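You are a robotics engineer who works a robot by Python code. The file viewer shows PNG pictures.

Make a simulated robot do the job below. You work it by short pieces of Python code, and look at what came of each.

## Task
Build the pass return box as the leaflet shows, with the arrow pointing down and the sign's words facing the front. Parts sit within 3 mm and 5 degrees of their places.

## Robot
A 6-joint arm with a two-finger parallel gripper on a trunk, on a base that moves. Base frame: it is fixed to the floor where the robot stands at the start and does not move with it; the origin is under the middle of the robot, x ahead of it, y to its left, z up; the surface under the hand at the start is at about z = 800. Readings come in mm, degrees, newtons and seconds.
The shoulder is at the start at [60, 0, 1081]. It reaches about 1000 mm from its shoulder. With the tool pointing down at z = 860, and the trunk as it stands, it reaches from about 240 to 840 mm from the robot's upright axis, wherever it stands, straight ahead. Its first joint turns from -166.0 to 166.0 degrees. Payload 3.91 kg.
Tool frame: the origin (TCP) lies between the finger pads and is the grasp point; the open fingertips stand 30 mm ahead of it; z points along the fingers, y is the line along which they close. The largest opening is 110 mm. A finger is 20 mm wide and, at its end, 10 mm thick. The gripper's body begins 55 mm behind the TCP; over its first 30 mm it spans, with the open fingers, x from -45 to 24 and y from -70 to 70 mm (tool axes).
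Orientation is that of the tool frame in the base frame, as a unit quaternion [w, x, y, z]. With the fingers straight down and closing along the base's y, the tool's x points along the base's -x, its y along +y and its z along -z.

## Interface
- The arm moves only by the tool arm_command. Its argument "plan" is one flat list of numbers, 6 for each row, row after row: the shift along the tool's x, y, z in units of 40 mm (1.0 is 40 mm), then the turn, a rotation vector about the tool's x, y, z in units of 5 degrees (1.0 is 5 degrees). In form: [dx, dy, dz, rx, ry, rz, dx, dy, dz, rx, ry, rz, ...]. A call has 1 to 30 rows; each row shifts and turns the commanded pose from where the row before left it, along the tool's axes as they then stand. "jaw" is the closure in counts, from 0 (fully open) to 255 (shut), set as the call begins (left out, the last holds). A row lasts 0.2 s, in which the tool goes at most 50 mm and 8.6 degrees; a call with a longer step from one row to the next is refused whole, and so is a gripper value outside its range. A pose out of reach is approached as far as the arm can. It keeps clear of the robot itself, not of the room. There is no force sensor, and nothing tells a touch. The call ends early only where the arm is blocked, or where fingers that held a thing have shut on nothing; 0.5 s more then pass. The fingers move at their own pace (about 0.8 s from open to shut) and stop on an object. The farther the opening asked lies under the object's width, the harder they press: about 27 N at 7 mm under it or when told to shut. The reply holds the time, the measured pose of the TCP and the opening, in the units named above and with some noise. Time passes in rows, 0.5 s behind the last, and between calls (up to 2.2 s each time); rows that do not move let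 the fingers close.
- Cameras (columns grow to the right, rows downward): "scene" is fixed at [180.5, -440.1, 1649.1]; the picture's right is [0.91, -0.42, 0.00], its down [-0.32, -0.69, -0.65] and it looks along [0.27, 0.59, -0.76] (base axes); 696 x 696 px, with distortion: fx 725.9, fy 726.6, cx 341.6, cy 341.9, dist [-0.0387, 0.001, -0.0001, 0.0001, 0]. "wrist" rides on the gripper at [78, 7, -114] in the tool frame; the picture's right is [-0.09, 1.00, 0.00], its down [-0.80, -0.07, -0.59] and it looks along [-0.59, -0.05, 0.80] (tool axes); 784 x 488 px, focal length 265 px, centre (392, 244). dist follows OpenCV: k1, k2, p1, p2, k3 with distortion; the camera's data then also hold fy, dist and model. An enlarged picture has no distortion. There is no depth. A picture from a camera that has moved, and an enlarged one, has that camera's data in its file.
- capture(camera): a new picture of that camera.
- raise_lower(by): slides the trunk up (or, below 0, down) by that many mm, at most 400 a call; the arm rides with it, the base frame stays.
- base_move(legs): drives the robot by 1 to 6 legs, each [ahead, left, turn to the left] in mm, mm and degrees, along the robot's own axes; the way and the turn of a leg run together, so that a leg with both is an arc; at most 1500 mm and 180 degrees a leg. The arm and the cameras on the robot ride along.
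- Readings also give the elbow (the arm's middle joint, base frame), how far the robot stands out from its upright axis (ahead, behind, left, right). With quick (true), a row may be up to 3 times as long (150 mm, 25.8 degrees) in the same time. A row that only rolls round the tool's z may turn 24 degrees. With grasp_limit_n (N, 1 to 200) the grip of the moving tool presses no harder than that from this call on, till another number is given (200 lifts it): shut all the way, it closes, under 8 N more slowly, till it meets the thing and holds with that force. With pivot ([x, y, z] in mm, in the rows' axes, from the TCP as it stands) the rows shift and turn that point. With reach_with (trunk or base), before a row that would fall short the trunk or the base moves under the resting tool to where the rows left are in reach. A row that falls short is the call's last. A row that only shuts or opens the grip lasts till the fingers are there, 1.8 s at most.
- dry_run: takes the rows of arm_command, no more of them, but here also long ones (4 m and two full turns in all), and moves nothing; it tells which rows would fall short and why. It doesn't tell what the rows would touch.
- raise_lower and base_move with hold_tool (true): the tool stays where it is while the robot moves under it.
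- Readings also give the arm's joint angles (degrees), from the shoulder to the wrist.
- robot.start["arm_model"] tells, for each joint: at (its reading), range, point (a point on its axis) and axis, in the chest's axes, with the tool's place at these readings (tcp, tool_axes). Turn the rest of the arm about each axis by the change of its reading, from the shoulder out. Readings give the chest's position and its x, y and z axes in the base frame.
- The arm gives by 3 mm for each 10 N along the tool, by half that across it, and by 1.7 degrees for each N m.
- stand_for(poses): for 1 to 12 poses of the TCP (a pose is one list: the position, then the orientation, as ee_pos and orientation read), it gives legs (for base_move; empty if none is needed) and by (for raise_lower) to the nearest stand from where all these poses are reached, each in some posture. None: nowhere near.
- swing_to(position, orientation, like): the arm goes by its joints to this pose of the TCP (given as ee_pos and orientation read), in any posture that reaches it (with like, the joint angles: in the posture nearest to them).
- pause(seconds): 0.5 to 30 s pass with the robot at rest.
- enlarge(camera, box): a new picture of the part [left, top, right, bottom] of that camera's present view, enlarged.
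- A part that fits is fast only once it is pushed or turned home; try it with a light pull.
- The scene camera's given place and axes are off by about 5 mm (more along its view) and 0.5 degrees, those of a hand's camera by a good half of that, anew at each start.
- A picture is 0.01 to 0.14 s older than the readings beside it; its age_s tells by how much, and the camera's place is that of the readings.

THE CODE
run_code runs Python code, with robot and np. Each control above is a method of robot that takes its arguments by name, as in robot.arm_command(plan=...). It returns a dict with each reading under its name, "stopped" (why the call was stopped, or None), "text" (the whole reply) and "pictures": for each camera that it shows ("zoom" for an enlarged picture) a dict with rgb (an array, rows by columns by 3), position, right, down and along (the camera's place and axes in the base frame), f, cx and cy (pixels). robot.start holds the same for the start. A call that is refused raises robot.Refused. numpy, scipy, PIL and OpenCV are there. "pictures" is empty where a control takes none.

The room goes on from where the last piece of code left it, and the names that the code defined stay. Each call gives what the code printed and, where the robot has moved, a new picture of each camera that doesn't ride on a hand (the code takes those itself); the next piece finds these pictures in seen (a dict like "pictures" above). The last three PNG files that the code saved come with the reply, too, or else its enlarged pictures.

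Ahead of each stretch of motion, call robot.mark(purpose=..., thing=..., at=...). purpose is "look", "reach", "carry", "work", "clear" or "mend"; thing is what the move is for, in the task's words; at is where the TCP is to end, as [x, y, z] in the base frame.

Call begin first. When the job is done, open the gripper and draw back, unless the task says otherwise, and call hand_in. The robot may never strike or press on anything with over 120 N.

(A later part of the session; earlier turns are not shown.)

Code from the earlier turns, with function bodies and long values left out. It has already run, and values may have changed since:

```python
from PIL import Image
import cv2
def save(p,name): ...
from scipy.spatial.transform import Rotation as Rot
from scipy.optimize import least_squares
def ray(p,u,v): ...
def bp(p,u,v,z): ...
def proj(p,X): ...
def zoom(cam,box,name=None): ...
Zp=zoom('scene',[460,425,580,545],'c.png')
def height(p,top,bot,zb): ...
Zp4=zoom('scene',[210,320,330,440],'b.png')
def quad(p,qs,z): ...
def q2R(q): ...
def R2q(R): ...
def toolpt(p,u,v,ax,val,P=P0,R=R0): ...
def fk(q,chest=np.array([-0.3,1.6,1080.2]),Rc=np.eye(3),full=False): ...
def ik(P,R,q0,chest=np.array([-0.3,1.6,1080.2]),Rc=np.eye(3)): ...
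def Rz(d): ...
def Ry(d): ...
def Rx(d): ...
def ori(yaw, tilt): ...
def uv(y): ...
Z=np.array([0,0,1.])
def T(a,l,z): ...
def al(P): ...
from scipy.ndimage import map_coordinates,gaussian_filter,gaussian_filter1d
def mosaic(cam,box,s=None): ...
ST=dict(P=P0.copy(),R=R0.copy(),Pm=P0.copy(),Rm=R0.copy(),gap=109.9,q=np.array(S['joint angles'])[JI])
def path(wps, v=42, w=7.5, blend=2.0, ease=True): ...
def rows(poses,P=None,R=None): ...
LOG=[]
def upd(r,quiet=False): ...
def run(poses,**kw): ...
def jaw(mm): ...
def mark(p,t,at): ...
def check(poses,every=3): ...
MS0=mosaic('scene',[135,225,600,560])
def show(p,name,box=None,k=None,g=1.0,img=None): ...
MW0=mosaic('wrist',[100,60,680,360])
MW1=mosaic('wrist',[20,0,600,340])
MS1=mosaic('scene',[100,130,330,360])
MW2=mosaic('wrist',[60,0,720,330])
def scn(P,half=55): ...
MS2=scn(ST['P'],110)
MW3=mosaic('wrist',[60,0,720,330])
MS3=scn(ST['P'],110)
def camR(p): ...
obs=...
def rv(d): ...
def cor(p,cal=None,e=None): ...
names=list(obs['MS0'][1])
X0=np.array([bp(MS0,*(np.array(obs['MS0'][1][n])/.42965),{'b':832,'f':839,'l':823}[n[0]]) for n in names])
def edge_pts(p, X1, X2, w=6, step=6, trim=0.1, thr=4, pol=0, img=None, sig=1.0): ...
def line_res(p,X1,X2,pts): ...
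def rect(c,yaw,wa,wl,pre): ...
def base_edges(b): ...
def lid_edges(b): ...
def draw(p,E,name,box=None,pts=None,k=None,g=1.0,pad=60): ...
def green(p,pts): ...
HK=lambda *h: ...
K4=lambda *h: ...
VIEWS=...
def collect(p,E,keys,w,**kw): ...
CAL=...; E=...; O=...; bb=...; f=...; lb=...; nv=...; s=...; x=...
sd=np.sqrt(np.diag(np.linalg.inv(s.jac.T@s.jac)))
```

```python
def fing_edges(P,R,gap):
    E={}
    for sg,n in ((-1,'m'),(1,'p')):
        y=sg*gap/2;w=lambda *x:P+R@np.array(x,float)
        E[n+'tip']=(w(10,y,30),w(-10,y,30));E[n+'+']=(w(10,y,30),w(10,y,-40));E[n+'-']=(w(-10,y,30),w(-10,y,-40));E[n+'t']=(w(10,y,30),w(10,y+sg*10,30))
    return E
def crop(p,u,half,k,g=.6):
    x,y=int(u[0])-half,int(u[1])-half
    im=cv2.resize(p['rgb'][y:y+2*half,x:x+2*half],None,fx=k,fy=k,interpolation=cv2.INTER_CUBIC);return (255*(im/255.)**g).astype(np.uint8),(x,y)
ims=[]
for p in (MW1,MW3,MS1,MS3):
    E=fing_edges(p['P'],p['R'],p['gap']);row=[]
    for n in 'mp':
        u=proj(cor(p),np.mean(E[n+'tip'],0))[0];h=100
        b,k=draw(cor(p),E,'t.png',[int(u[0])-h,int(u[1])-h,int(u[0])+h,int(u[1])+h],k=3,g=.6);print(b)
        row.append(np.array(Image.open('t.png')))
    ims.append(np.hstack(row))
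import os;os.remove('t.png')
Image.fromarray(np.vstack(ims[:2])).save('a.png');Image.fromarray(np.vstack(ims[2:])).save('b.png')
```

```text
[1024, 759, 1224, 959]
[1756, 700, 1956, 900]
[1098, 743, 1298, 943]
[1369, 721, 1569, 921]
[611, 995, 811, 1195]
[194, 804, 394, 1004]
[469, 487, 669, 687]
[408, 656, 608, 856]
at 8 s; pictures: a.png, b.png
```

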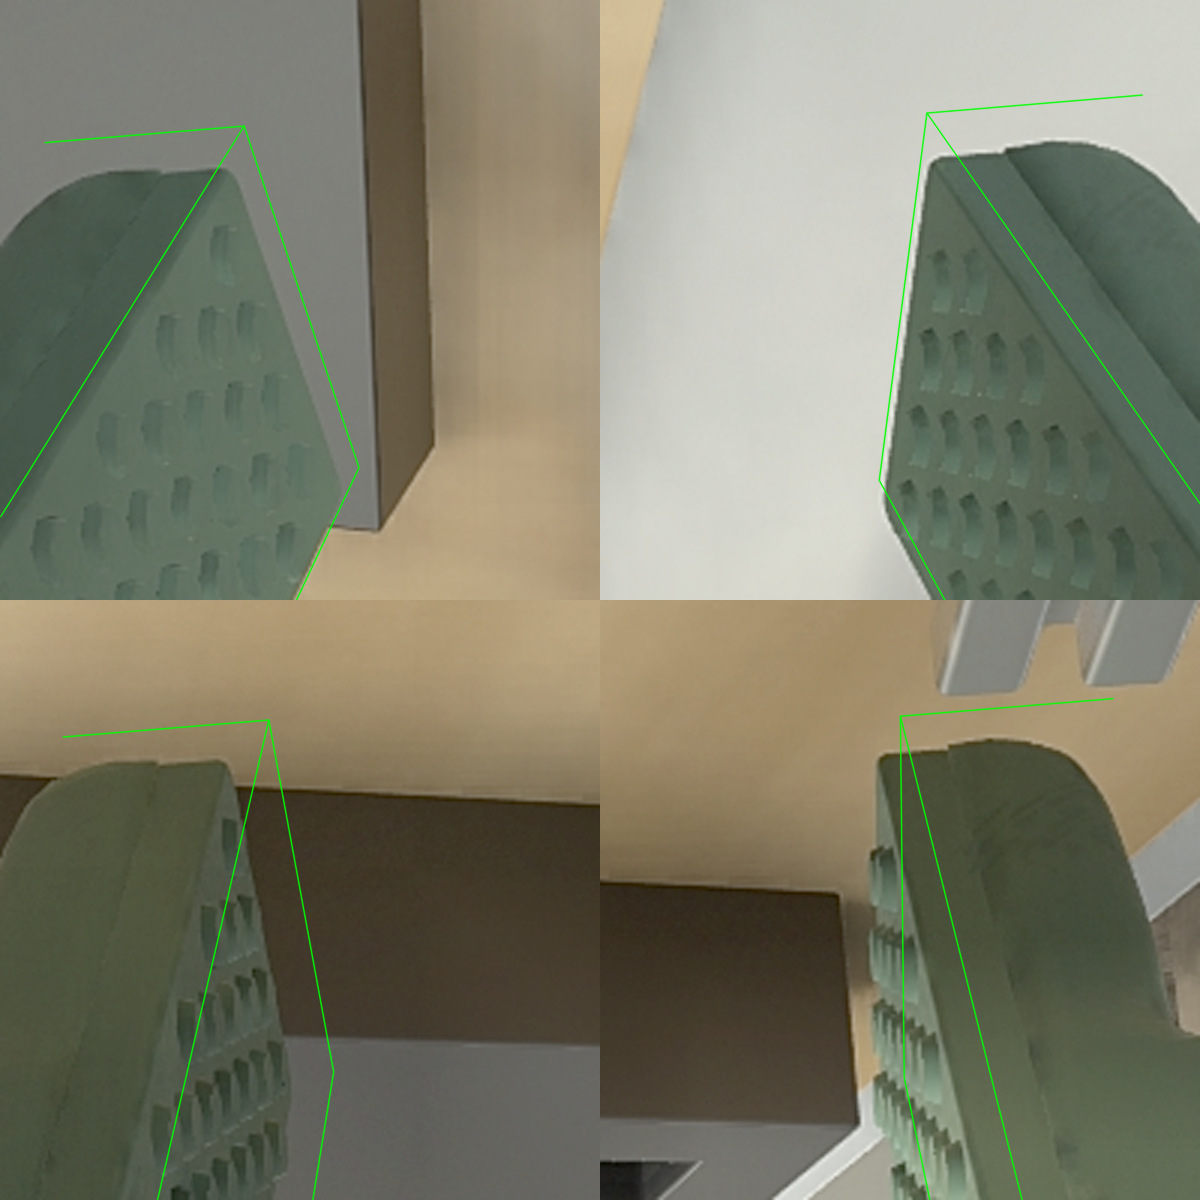

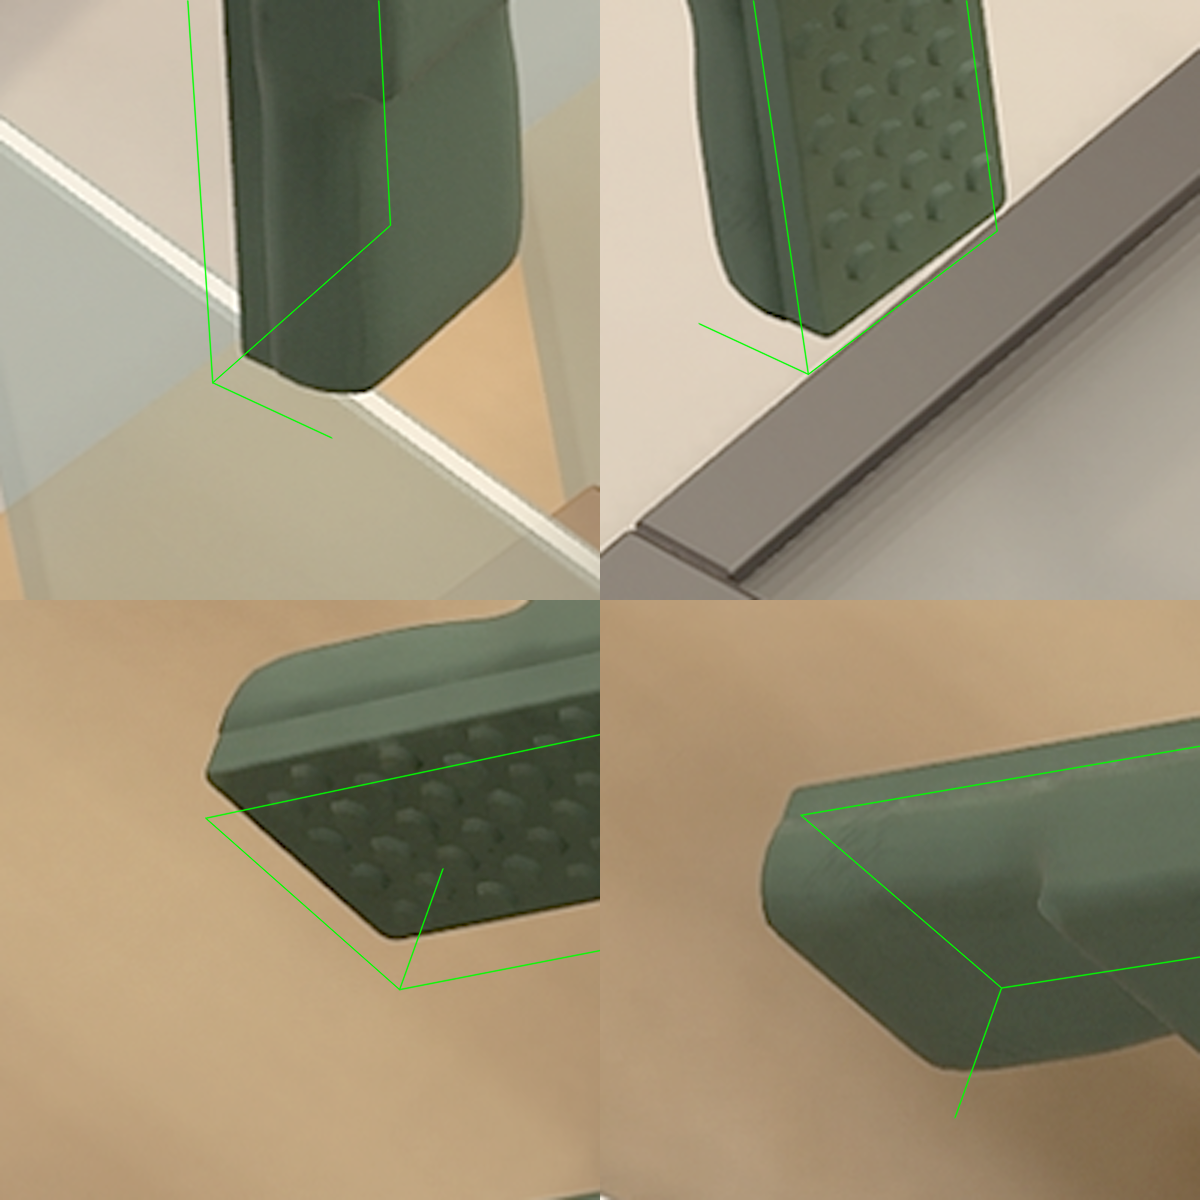

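```python
def U(b,x,y): return np.array(b)+(np.array([x%600,y%600])+.5)/3-.5
FO=[(MW1,1,(1,-1),U((1024,759),230,168)),(MW1,1,(-1,-1),U((1024,759),343,487)),(MW1,1,(1,1),U((1756,700),931,158)),(MW1,1,(-1,1),U((1756,700),883,508)),
(MW3,3,(1,-1),U((1098,743),227,760)),(MW3,3,(1,1),U((1369,721),878,755)),
(MS1,1,(1,-1),U((611,995),243,356)),(MS1,1,(1,1),U((194,804),826,339)),(MS1,1,(-1,1),U((194,804),1006,203)),
(MS3,3,(-1,-1),U((469,487),205,775)),(MS3,3,(1,-1),U((469,487),389,941)),(MS3,3,(-1,1),U((408,656),795,788))]
MT=np.array([77.5,6.5,-110.5,-27.6,-30.1,91.45]);FP=np.array([9.6,.7,29.6])
def tool_of(pc,mt=None):
    mt=MT if mt is None else mt
    R=camR(pc)@rv(mt[3:]).T;return pc['position']-R@mt[:3],R
for k in ('bF','lR','hFLB','hFRB','hFRR'): O[0].pop(k,None)
def f(x,raw=False):
    cal=dict(s=x[:6],w=x[6:12]);Ee=x[12:12+6*nv].reshape(-1,6);b=x[12+6*nv:];E={**base_edges(b[:10]),**lid_edges(b[10:25])};mt=b[25:31];fp=b[31:34];r=[];TP={};PC={}
    for i,((p,_),o) in enumerate(zip(VIEWS,O)):
        pc=cor(p,cal,Ee[i-1] if i else None);PC[i]=pc
        rr=[line_res(pc,*E[k],u) for k,u in o.items()]
        r+=[np.arcsinh(v/.5)*1.5/np.sqrt(len(v)) for v in rr]
        if i:
            P,R=tool_of(pc,mt);TP[i]=(P,R);d=np.r_[p['P']-P,np.degrees(Rot.from_matrix(p['R']@R.T).as_rotvec())];r.append(d/[.8,.8,.8,.15,.15,.15])
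            if raw: print(i,'rms',np.sqrt(np.mean(np.concatenate(rr)**2)).round(2),'read-true',d,'cmd-true',p['Pc']-P,np.degrees(Rot.from_matrix(p['Rc']@R.T).as_rotvec()))
    for p,i,(sx,sy),u in FO:
        P,R=TP[i];X=P+R@np.array([sx*fp[0],sy*(p['gap']/2+fp[1]),fp[2]])
        d=proj(PC[i] if p['cam']=='wrist' else cor(p,cal),X)[0]-u;r.append(d/.8)
        if raw: print(d,end=' ')
    return np.r_[np.concatenate(r),x[:3]/5,x[3:6]/.4,x[6:9]/2.5,x[9:12]/.25,(Ee/[.6,.6,.6,.12,.12,.12]).ravel(),(fp-[9.6,.7,29.6])/[.3,.3,.5]]
s=least_squares(f,np.r_[x[:12+6*nv+25],MT,FP]);x=s.x;f(x,True)
CAL=dict(s=x[:6],w=x[6:12]);b=x[12+6*nv:];bb=b[:10];lb=b[10:25];MT=b[25:31];FP=b[31:]
for (p,_),e in zip(VIEWS[1:],x[12:12+6*nv].reshape(-1,6)): p['e']=e
print();print(CAL);print(x[12:12+6*nv].reshape(-1,6));print(bb);print(lb);print(MT,FP)
sd=np.sqrt(np.diag(np.linalg.inv(s.jac.T@s.jac)));print(sd[:12],sd[12+6*nv:][:10],sd[-9:])
```

```text
1 rms 0.39 read-true [-0.46 -0.54 -0.83  0.03 -0.15  0.12] cmd-true [-0.32 -1.62 -0.33] [-0.25 -0.06 -0.1 ]
2 rms 0.47 read-true [-0.27  0.37  0.97 -0.05 -0.12 -0.07] cmd-true [-0.6  -1.14 -1.03] [-0.23  0.    0.01]
3 rms 0.73 read-true [-0.01 -1.23 -0.21  0.06 -0.03  0.04] cmd-true [-0.41 -1.28 -0.93] [-0.02 -0.03 -0.11]
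4 rms 1.19 read-true [ 1.18 -0.73 -0.27  0.    0.09 -0.06] cmd-true [ 1.18 -0.73 -0.27] [ 0.    0.09 -0.06]
[ 0.02 -0.13] [-0.91  1.22] [-0.07  0.62] [ 0.27 -0.36] [ 0.23 -0.23] [-0.5   0.33] [-0.58  0.17] [-0.43  0.26] [-0.28  0.59] [-0.14  0.61] [-0.01 -0.01] [-0.47  0.11] 
{'s': array([-3.44, -5.3 ,  6.31, -0.06, -0.18,  0.03]), 'w': array([ 0.49,  0.43,  2.72, -0.16, -0.15,  0.  ])}
[[ 0.26 -0.03  0.78 -0.09  0.07 -0.03]
 [-0.17 -0.47 -0.56  0.07  0.01  0.1 ]
 [-0.41 -0.16 -0.51 -0.04  0.17  0.04]
 [ 0.62 -0.47  0.01 -0.09  0.   -0.01]]
[373.6  -98.89 835.62  23.51 129.26 178.96  89.62 139.41  16.7   22.69]
[ 513.84 -191.89  826.66   26.25  115.77  166.15   15.01   17.68   21.59
   87.45    4.71   37.83   13.88    4.13  101.18]
[  78.61    7.32 -110.35  -27.82  -30.13   91.45] [ 9.58  0.76 29.64]
[1.12 1.06 1.42 0.05 0.05 0.07 0.49 0.52 0.7  0.07 0.06 0.08] [0.36 0.36 0.56 0.07 0.21 0.28 0.14 0.21 0.04 0.12] [0.23 0.24 0.55 0.09 0.09 0.05 0.05 0.08 0.46]
at 8 s; pictures: none, as the robot has not moved
```

```python
f0=f
s=least_squares(lambda x:np.r_[f0(x),(x[12+6*nv+6]-90)/.05,(x[12+6*nv+7]-140)/.05],x);x=s.x;f0(x,True)
CAL=dict(s=x[:6],w=x[6:12]);b=x[12+6*nv:];bb=b[:10];lb=b[10:25];MT=b[25:31];FP=b[31:]
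for (p,_),e in zip(VIEWS[1:],x[12:12+6*nv].reshape(-1,6)): p['e']=e
print();print(CAL);print(bb);print(lb);print(MT,FP)
ZB=bb[2]-bb[9];print(ZB)
def cz(p): 
    p=dict(p);p['cam']='scene';p['cx']-=.5;p['cy']-=.5;return cor(p)
zt=ZB+15.5
quad(cz(Zp),[(55,470),(386,103),(442,141),(115,512)],zt)
quad(cz(Zp),[(290,519),(579,127),(637,162),(353,560)],zt)
quad(cz(Zp4),[(117,461),(489,159),(531,187),(160,495)],zt)
c=quad(cor(MS3),np.array([(176,591),(631,786),(615,831),(156,637)])/.757576,zt)
PW,PL,PS=15.5,129.,4.6
def post_edges(c,R,w=None,ln=None,sl=None):
    # R columns: post x, y, axis z ; c centre
    w=(w or PW)/2;h=(ln or PL)/2;s=(sl or PS)/2;E={};g=lambda *x:c+R@np.array(x,float)
    for i,sx in(('+',1),('-',-1)):
        for j,sy in(('+',1),('-',-1)):
            E['c'+i+j]=(g(sx*w,sy*w,-h),g(sx*w,sy*w,h))
            E['x'+i+j]=(g(sx*w,sy*s,-h),g(sx*w,sy*s,h));E['y'+i+j]=(g(sx*s,sy*w,-h),g(sx*s,sy*w,h))
            for e,z in(('b',-h),('t',h)):
                E[e+'x'+i+j]=(g(sx*w,sy*s,z),g(sx*w,sy*w,z));E[e+'y'+i+j]=(g(sx*s,sy*w,z),g(sx*w,sy*w,z))
    return E
def lying(y): return np.stack([Z,-uv(y+90),uv(y)],1)
y3=np.degrees(np.arctan2(*((c[1]+c[2]-c[0]-c[3])[[1,0]])));c3=c.mean(0)-Z*7.75;print(c3,y3,al(c3))
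E=post_edges(c3,lying(y3))
draw(cor(MS3),E,'a.png','auto');draw(cor(MW3),E,'b.png','auto')
```

```text
1 rms 0.4 read-true [ 0.13 -0.99 -1.15  0.01 -0.15  0.12] cmd-true [ 0.27 -2.07 -0.65] [-0.27 -0.06 -0.1 ]
2 rms 0.47 read-true [-0.33  0.69  0.94 -0.05 -0.13 -0.08] cmd-true [-0.66 -0.82 -1.06] [-0.23 -0.01 -0.  ]
3 rms 0.69 read-true [-0.14 -0.56  0.01  0.07 -0.02  0.04] cmd-true [-0.53 -0.61 -0.71] [-0.01 -0.03 -0.12]
4 rms 1.24 read-true [ 1.44 -0.97 -0.29 -0.03  0.07 -0.06] cmd-true [ 1.44 -0.97 -0.29] [-0.03  0.07 -0.06]
[ 0.29 -0.13] [-0.63  1.2 ] [-0.36  0.63] [ 0.03 -0.34] [-0.25 -0.17] [-0.09  0.3 ] [-0.94  0.06] [-0.26  0.32] [-0.17  0.65] [-0.04  0.41] [ 0.04 -0.26] [-0.49  0.31] 
{'s': array([-4.34, -7.21,  9.42, -0.07, -0.18,  0.03]), 'w': array([ 1.06,  0.8 ,  1.92, -0.16, -0.14,  0.01])}
[373.5  -98.92 835.42  23.51 129.77 179.65  89.98 139.98  16.77  22.74]
[ 514.28 -192.31  826.44   26.24  116.23  166.79   15.06   17.77   21.67
   87.78    4.73   37.98   13.94    4.15  101.57]
[  78.85    7.42 -110.99  -27.8   -30.15   91.46] [ 9.61  0.89 29.41]
812.6824430693205
[[506.9, -121.2], [627.2, -71.9], [633.2, -86.1], [513.6, -135.4]] ctr [ 570.24 -103.64  828.18] len [130.0, 15.4, 129.4, 15.6] ang [22.3, -67.2, -157.6, 115.2]
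[[547.5, -152.7], [664.6, -96.2], [671.2, -109.7], [554.5, -166.6]] ctr [ 609.44 -131.31  828.18] len [130.0, 15.0, 129.8, 15.6] ang [25.7, -63.9, -154.0, 116.9]
[[286.9, 162.3], [405.4, 213.5], [411.7, 200.3], [293.0, 148.4]] ctr [349.25 181.14 828.18] len [129.2, 14.6, 129.6, 15.2] ang [23.3, -64.6, -156.4, 113.8]
[[406.6, -107.2], [490.2, -206.4], [479.8, -215.0], [395.5, -116.9]] ctr [ 443.   -161.35  828.18] len [129.7, 13.5, 129.3, 14.8] ang [-49.9, -140.4, 130.7, 41.1]
[ 443.   -161.35  820.43] -49.59847688841954 [ 341.92 -324.61  820.43]
at 8 s; pictures: a.png, b.png
```

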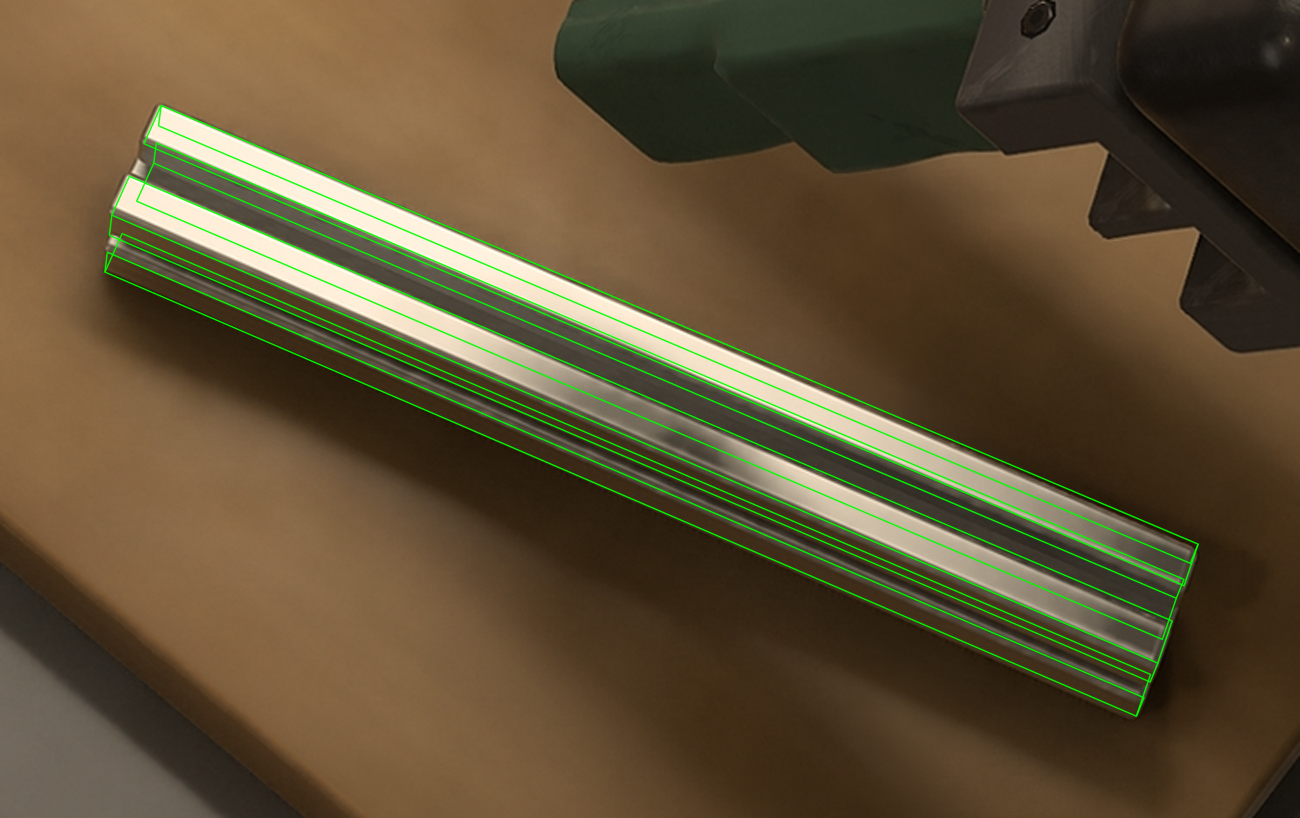

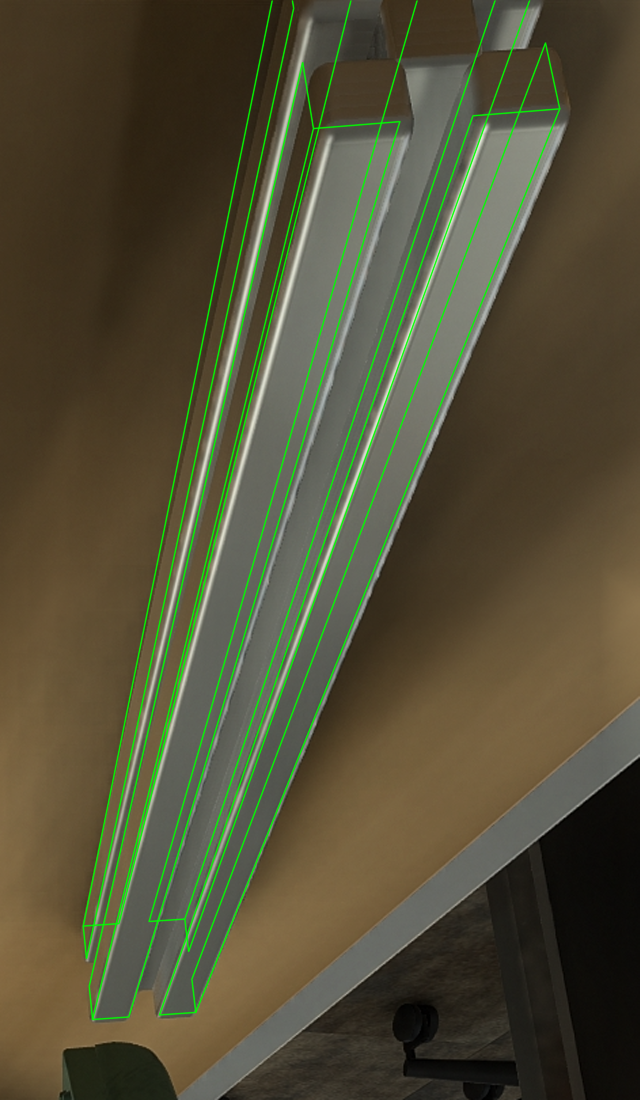

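```python
PW,PL,PS=15.7,130.,4.1
ST['P']=ST['P']+[.4,.9,.8];ST['R']=rv([.15,.03,.08])@ST['R']
def toolpose(p): return tool_of(cor(p))
def rep(p):
    P,R=toolpose(p);print('cam-tool minus cmd',al(P-p['Pc']),al(np.degrees(Rot.from_matrix(R@p['Rc'].T).as_rotvec())))
c3=c3+uv(y3-90)*.25;y3-=.1;c3[2]=ZB+PW/2
Rg=ori(y3+180,40);G=c3+uv(y3)*38;G[2]=ZB+8.0
Pg=G-Rg[:,2]*30
ps=path([(Pg+Z*32,Rg),(Pg,Rg)],v=25,blend=.6);check(ps,1)
mark('reach','first post',Pg)
run(ps)
mw=mosaic('wrist',[200,0,590,290]);ms=scn(c3,80);rep(mw)
E={**post_edges(c3,lying(y3)),**fing_edges(ST['P'],ST['R'],ST['gap'])}
draw(cor(mw),E,'a.png');draw(cor(ms),E,'b.png')
```

```text
0 [ 378.69 -327.37  885.32] [  19.81   59.66   73.66   17.92   83.47 -159.7 ] dq 1.2 e 0.0
1 [ 370.39 -348.54  881.4 ] [  22.02   60.91   71.6    16.9    84.55 -160.54] dq 2.2 e 0.0
2 [ 362.2  -369.43  877.22] [  24.13   62.26   69.35   15.94   85.7  -161.33] dq 2.2 e 0.0
3 [ 358.28 -379.42  863.18] [  25.11   64.19   67.96   15.52   85.29 -161.96] dq 1.9 e 0.0
4 [ 358.24 -379.52  849.43] [  25.12   65.66   67.61   15.54   84.21 -162.27] dq 1.5 e 0.0
5 [ 358.24 -379.52  843.66] [  25.12   66.28   67.45   15.55   83.77 -162.39] dq 0.6 e 0.0
t 9.7 stop None alz [ 358.59 -382.08  842.5 ] err [ 0.35 -2.55 -1.16] rot [-0.1  -0.03  0.17] gap 40.3 q [  25.    66.3   67.5   15.5   83.6 -162.5] chest [1.0, -0.8, 1081.0]
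cam-tool minus cmd [ 1.36 -2.45 -0.9 ] [-0.1  -0.01  0.17]
at 10 s; pictures: scene, a.png, b.png
```

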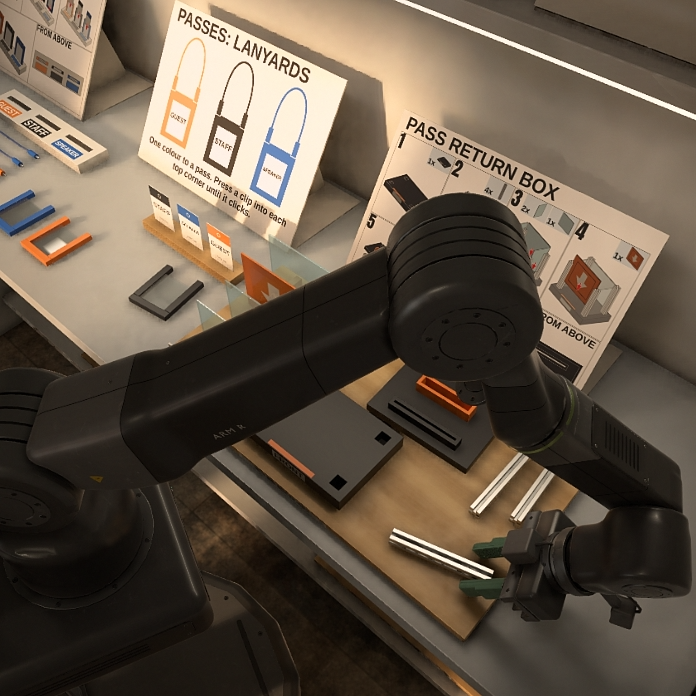

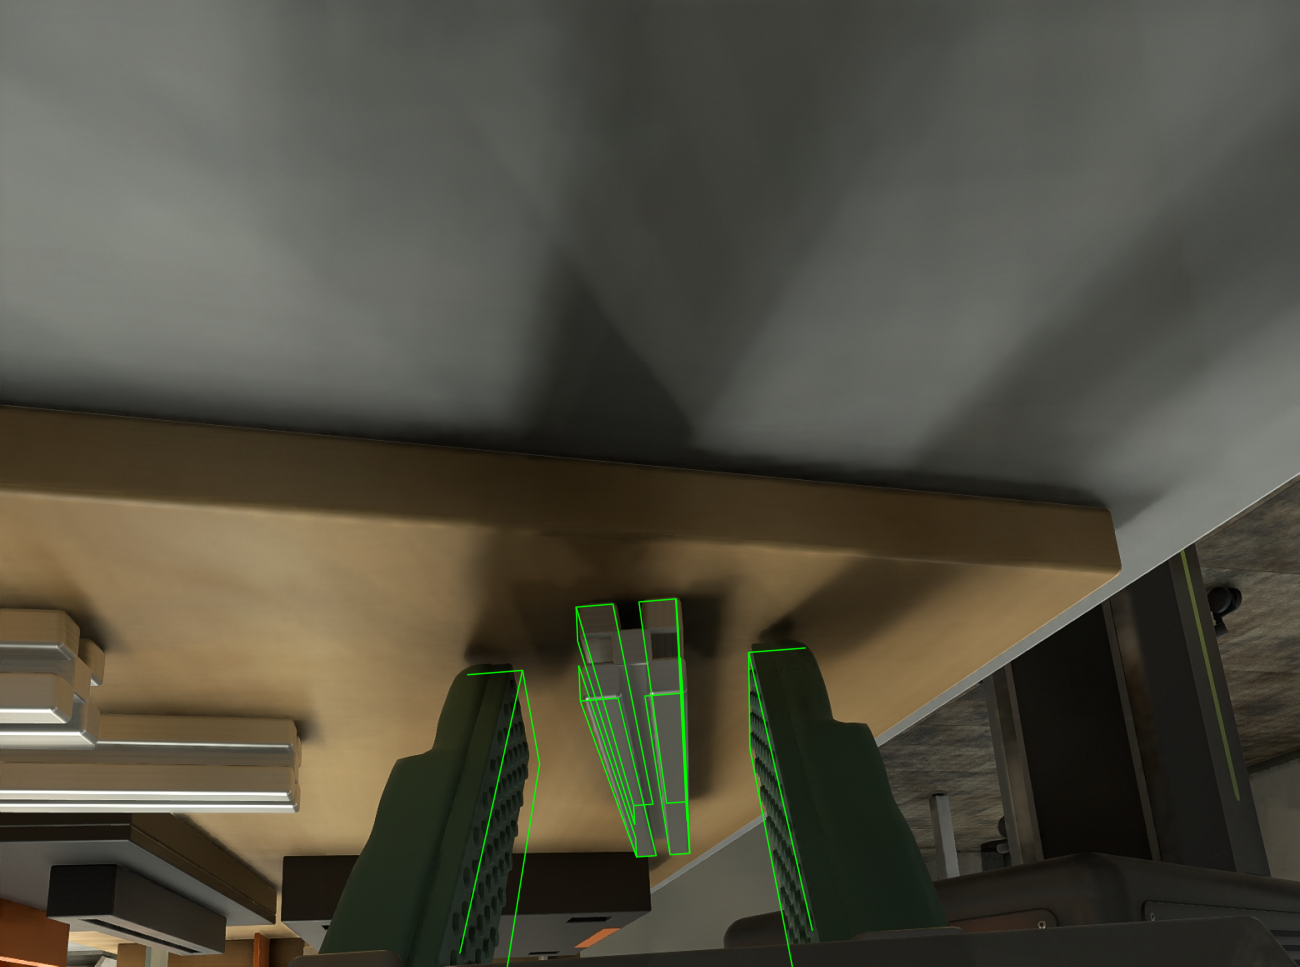

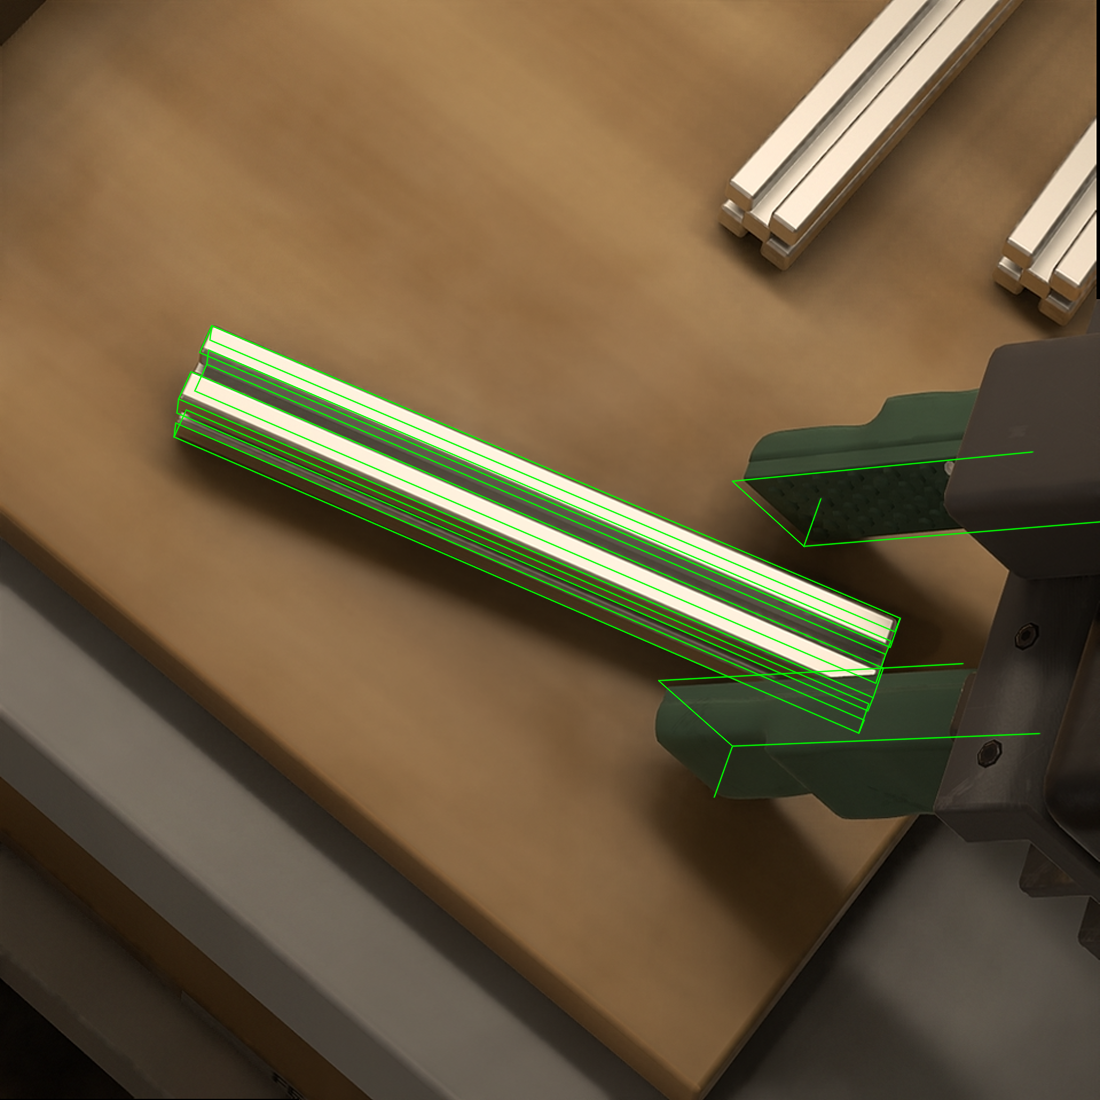

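```python
Pt,Rt=toolpose(mw)
run([(ST['P'],ST['R'])],jaw=255)
def hole(n):
    i,j=dict(FL=(-1,1),RL=(1,1),RR=(1,-1),FR=(-1,-1))[n];return T(*bb[:3])+uv(bb[3])*i*45+uv(bb[3]+90)*j*70
def inhand(Pt,Rt,c,Rp,th):
    hc=Rt.T@(c-Pt);hc[1]=0
    up=np.array([np.cos(np.radians(th)),0,-np.sin(np.radians(th))]);yy=np.array([0,1.,0])
    return hc,np.stack([np.cross(yy,up),yy,up],1)
HC,HR=inhand(Pt,Rt,c3,None,40);print(HC)
def tool_for(c,Rp):
    R=Rp@HR.T;return c-R@HC,R
def post_goal(n,h): return tool_for(hole(n)+Z*(h+PL/2),Rz(bb[3]))
Pi,Ri=post_goal('FR',8)
ps=path([(ST['P']+Z*75,ST['R']),(Pi+Z*35,Ri),(Pi,Ri)],v=35);check(ps)
for p,r in ps: print(al(p+r@(HC-HR[:,2]*65)),end=' ')
mw=mosaic('wrist',[300,150,490,270]);rep(mw)
draw(cor(mw),post_edges(c3,lying(y3)),'a.png',g=.6)
```

```text
t 11.0 stop None alz [ 359.08 -379.45  843.  ] err [ 0.84  0.07 -0.66] rot [-0.14  0.02  0.3 ] gap 15.3 q [  25.    66.2   67.6   15.5   83.5 -162.5] chest [1.0, -0.8, 1081.0]
[-31.79   0.    55.56]
0 [ 358.24 -379.52  860.46] [  25.12   64.48   67.89   15.52   85.08 -162.02] dq 1.7 e 0.0
3 [ 357.7  -364.76  924.61] [  23.3    55.09   73.44   14.17   84.82 -151.44] dq 6.3 e 0.0
6 [ 356.44 -329.8   938.69] [  17.64   48.05   83.36    9.23   74.6  -127.18] dq 8.5 e 0.0
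9 [ 355.18 -294.85  952.77] [ 10.39  43.01  90.81   2.12  69.21 -99.5 ] dq 9.5 e 0.0
12 [ 353.92 -259.9   966.85] [  2.51  40.39  95.31  -4.92  69.98 -70.7 ] dq 9.5 e 0.0
15 [ 352.65 -224.94  980.93] [ -4.85  40.16  96.7   -9.04  76.27 -43.87] dq 8.6 e 0.0
18 [ 351.39 -189.99  995.  ] [-10.81  41.69  95.64  -9.24  85.82 -20.02] dq 7.7 e 0.0
21 [ 350.63 -168.92  976.89] [-13.54  46.13  94.73  -7.68  88.7   -6.21] dq 2.2 e 0.0
22 [ 350.63 -168.92  968.49] [-13.54  47.12  94.81  -7.68  87.64  -6.07] dq 1.1 e 0.0
[ 322.09 -259.8   838.34] [ 322.34 -259.38  870.74] [ 325.36 -254.44  889.95] [ 331.54 -244.61  892.82] [ 338.44 -234.01  889.4 ] [ 344.73 -224.61  885.71] [ 350.3  -216.38  881.87] [ 355.06 -209.26  878.01] [ 358.93 -203.19  874.28] [ 361.83 -198.06  870.8 ] [ 363.72 -193.79  867.7 ] [ 364.56 -190.25  865.11] [ 364.33 -187.32  863.14] [ 363.02 -184.86  861.89] [ 360.66 -182.72  861.47] [ 357.26 -180.75  861.94] [ 352.89 -178.81  863.38] [ 347.59 -176.73  865.84] [ 341.45 -174.38  869.35] [ 334.56 -171.59  873.94] [ 328.91 -169.11  869.92] [ 328.51 -168.93  851.82] [ 328.51 -168.93  843.42] cam-tool minus cmd [ 1.08 -0.84 -1.48] [-0.17  0.12  0.13]
at 11 s; pictures: scene, a.png
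```

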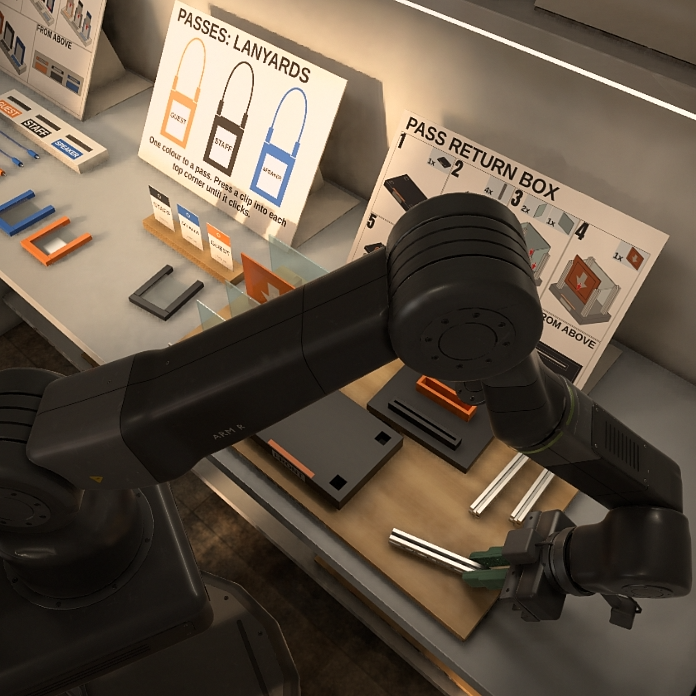

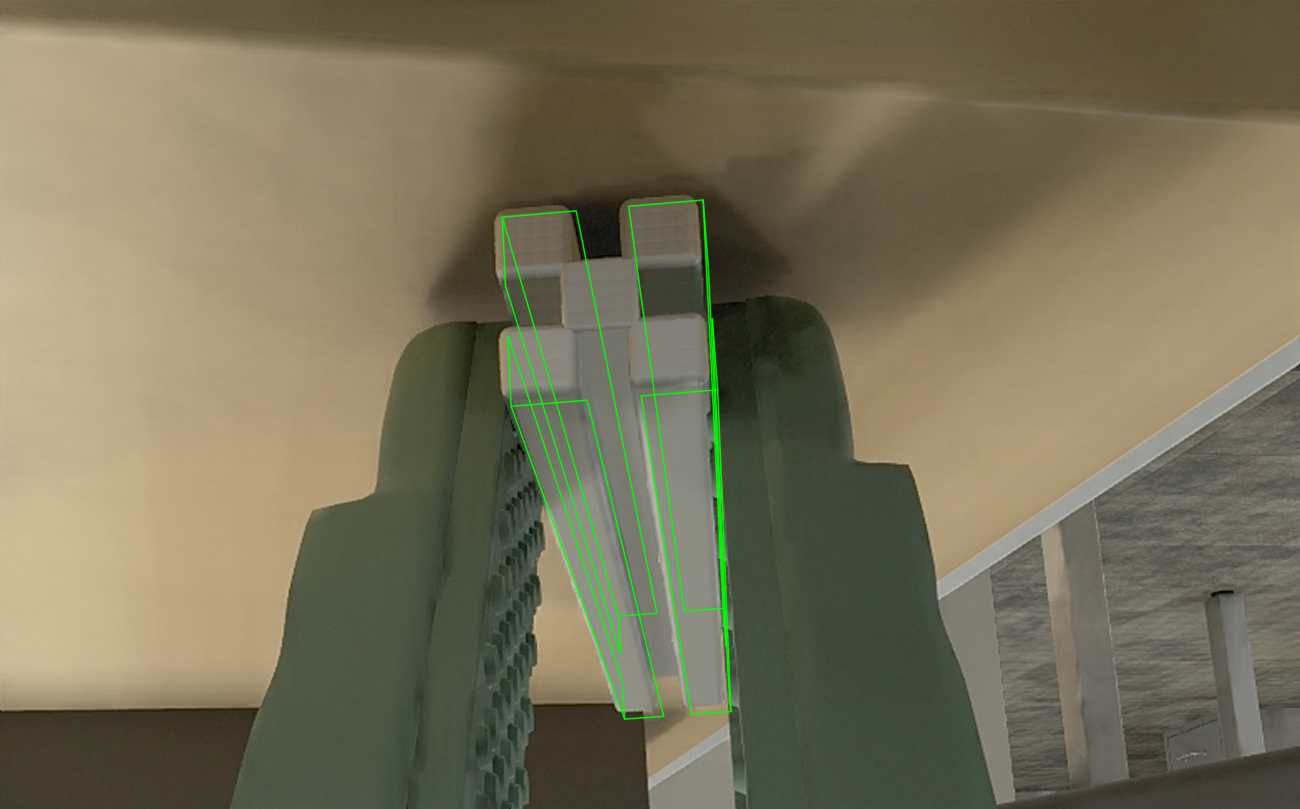

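```python
mark('carry','first post',post_goal('FR',-18)[0])
run(ps)
mw=mosaic('wrist',[190,0,770,300]);rep(mw)
ms=scn(hole('FR')+Z*50,80)
def post_now(P=None,R=None):
    P=ST['P'] if P is None else P;R=ST['R'] if R is None else R
    return P+R@HC,R@HR
E={**post_edges(*post_now()),**{k:v for k,v in base_edges(bb).items() if k[0]!='u'}}
draw(cor(mw),E,'a.png',g=.7);draw(cor(ms),E,'b.png',g=.7)
```

```text
t 16.7 stop None alz [ 351.67 -169.27  967.2 ] err [ 1.04 -0.34 -1.29] rot [ 0.14  0.01 -0.01] gap 15.3 q [-13.5  47.4  94.8  -7.5  87.4  -6.2] chest [1.3, 0.1, 1080.1]
cam-tool minus cmd [ 2.17  0.31 -1.96] [ 0.11  0.02 -0.14]
at 17 s; pictures: scene, a.png, b.png
```

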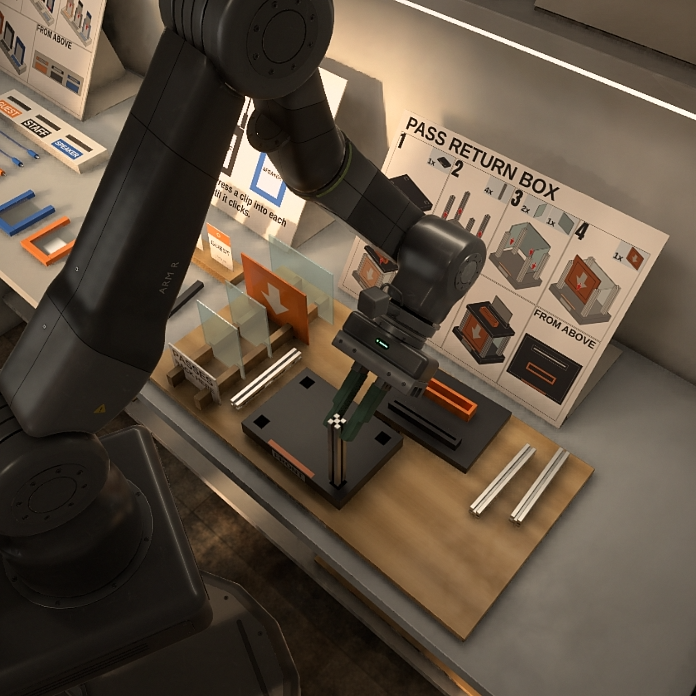

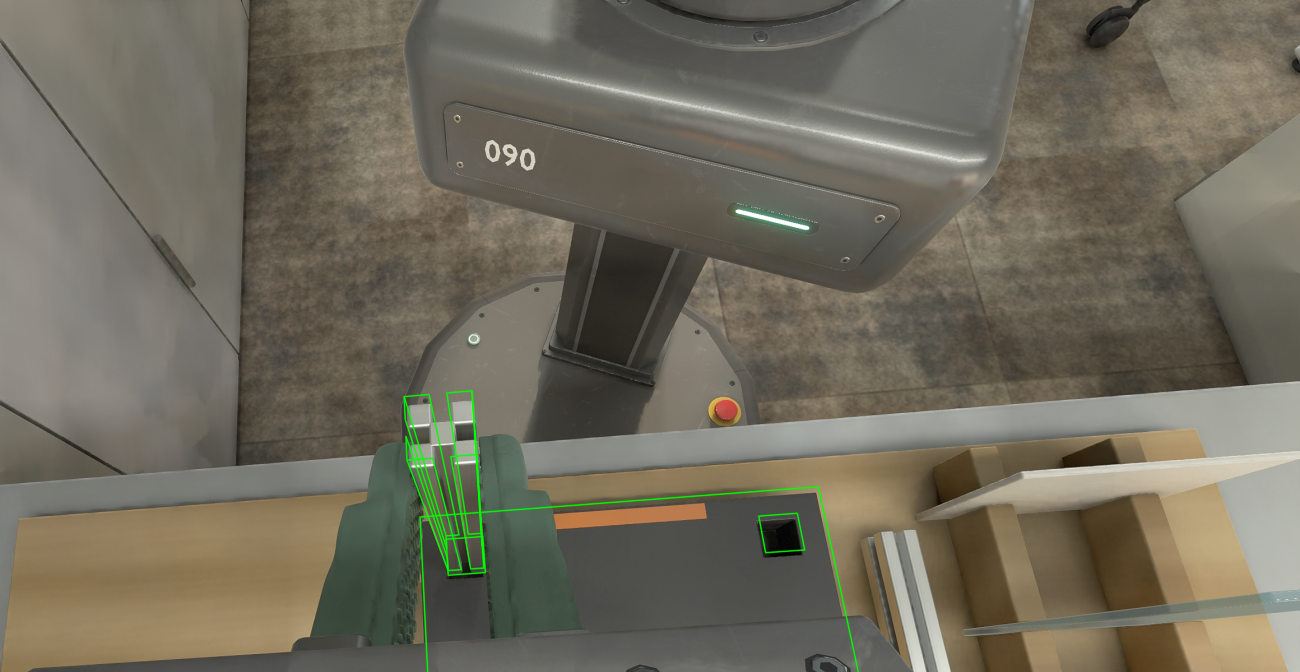

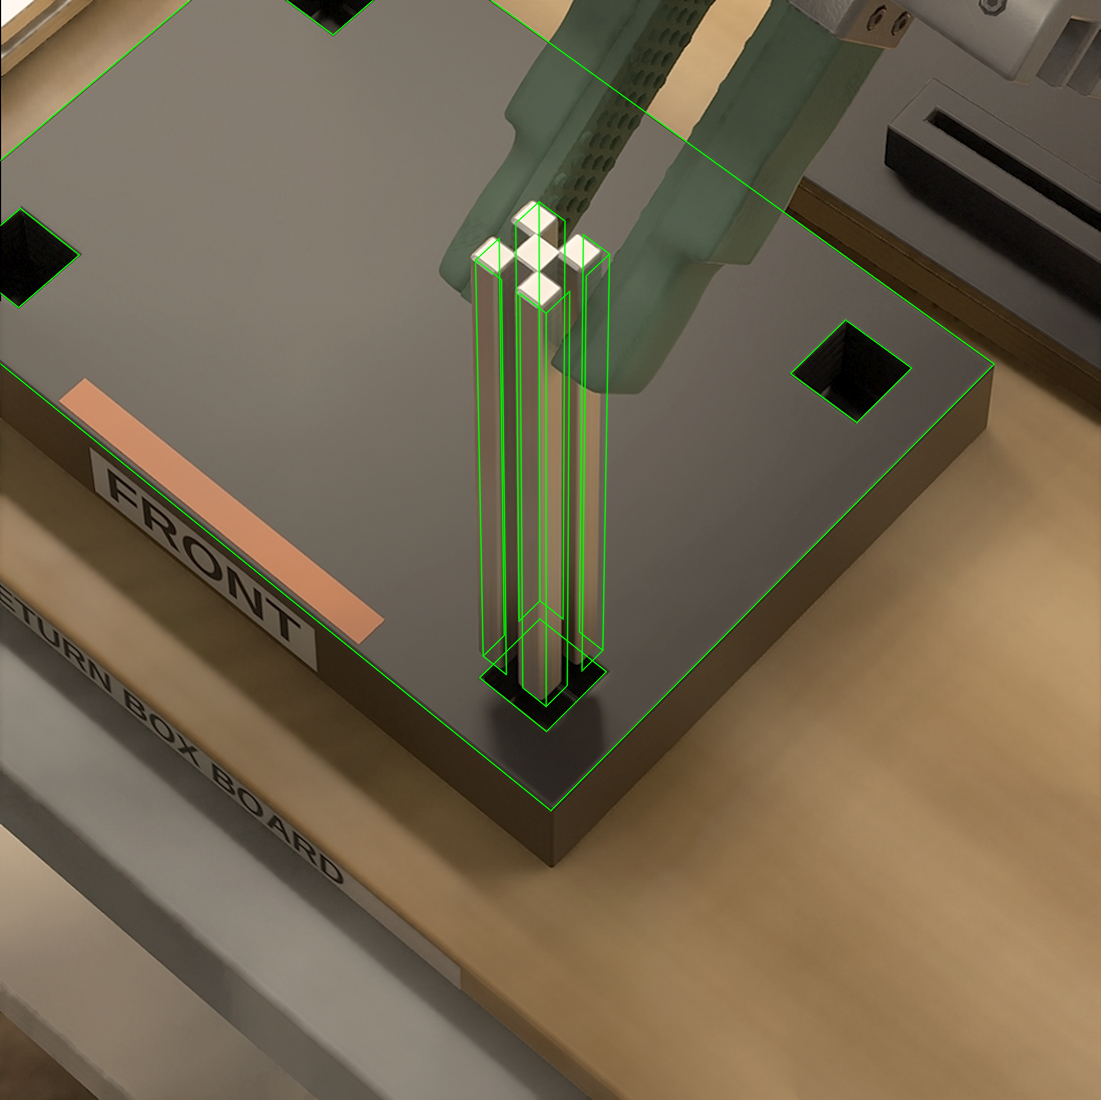

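```python
def strip_edges(b,s):
    c=T(*b[:3])+uv(b[3])*s[0]+Z*s[3];return rect(c,b[3],s[1],s[2],'o')
c=np.array([bp(cor(MS0),*(np.array(q)/.42965),bb[2]) for q in [(342,560),(353,550),(464,641),(453,651)]]);print([al(x) for x in c])
sb=np.array([-61,8,90,0.1])
def fit(views,model,x0,prior=None,ws=(6,4,3),free=(),verbose=True,sig=(1.,.13),thr=2.5):
    # views: list of (picture,keys); free: indices of wrist views whose pose is refined too
    x=np.array(x0,float);n=len(x)
    for w in ws:
        E=model(x);O=[collect(p,E,ks,w,thr=thr) for p,ks in views]
        def f(y,raw=False):
            E=model(y[:n]);r=[]
            for i,((p,_),o) in enumerate(zip(views,O)):
                e=y[n+6*free.index(i):][:6] if i in free else None;pc=cor(p,None,e)
                rr=[line_res(pc,*E[k],u) for k,u in o.items()]
                r+=[np.arcsinh(v/.5)*1.5/np.sqrt(len(v)) for v in rr]
                if e is not None: r.append(e/np.repeat(sig,3))
                if raw: print(' view',i,{k:(round(float(np.median(v)),1),round(float(np.std(v)),1)) for k,v in zip(o,rr) if abs(np.median(v))>.6 or np.std(v)>1},len(o),'edges','' if e is None else e)
            if prior is not None: r.append((y[:n]-x0)/np.array(prior))
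            return np.concatenate(r)
        s=least_squares(f,np.concatenate([x]+[views[i][0].get('e',np.zeros(6)) for i in free]));x=s.x[:n]
        for j,i in enumerate(free): views[i][0]['e']=s.x[n+6*j:][:6]
    if verbose:
        f(s.x,True);print(' x',x,'sd',np.sqrt(np.diag(np.linalg.pinv(s.jac.T@s.jac)))[:n])
    fit.O=O
    return x
sb=fit([(MS0,['oL','oB','oR','oF']),(MW1,K4('o')),(MW2,['oB','oR','oF'])],lambda s:strip_edges(bb,s),sb)
def static(): return {**base_edges(bb),**strip_edges(bb,sb)}
mw=mosaic('wrist',[350,160,600,290],6)
mw['e']=np.r_[ST['P']-toolpose(mw)[0],0,0,0]
fit([(mw,HK('FL')+['bF','bL','oB','oL'])],lambda x:static(),[],free=[0],ws=(9,5,3));rep(mw)
E={**post_edges(*post_now()),**{k:v for k,v in static().items() if k[:3]=='hFR'}}
print(draw(cor(mw),E,'a.png','auto',g=.6,pad=40,k=2.5))
b,k=draw(cor(mw),E,'a.png','auto',g=.6,pad=40,k=2.5);draw(cor(mw),{},'b.png',b,g=.6,k=k)
Image.fromarray(np.hstack([np.array(Image.open(n)) for n in('a.png','b.png')])).save('a.png')
u=proj(cor(ms),hole('FR')+Z*6)[0];u2=proj(cor(ms),hole('FR')+Z*135)[0]
i1,o1=crop(ms,u,80,4);i2,o2=crop(ms,u2,80,4);print(o1,o2);Image.fromarray(np.hstack([i1,i2])).save('b.png')
```

```text
[array([309.83, -59.16, 835.42]), array([317.97, -59.04, 835.42]), array([ 317.28, -139.12,  835.42]), array([ 309.44, -138.92,  835.42])]
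 view 0 {} 2 edges 
 view 1 {'oB': (0.2, 1.5), 'oF': (0.1, 1.1)} 2 edges 
 view 2 {} 0 edges 
 x [ -60.01    7.12 -107.22    0.74] sd [0.13 0.1  0.   0.4 ]
 view 0 {'hFLL': (-1.1, 0.5)} 7 edges [-1.84 -0.34  1.52  0.03  0.07  0.02]
 x [] sd []
cam-tool minus cmd [ 0.35  0.73 -0.44] [ 0.16  0.08 -0.12]
([81, 74, 378, 635], 2.5)
(393, 494) (393, 152)
at 17 s; pictures: a.png, b.png
```

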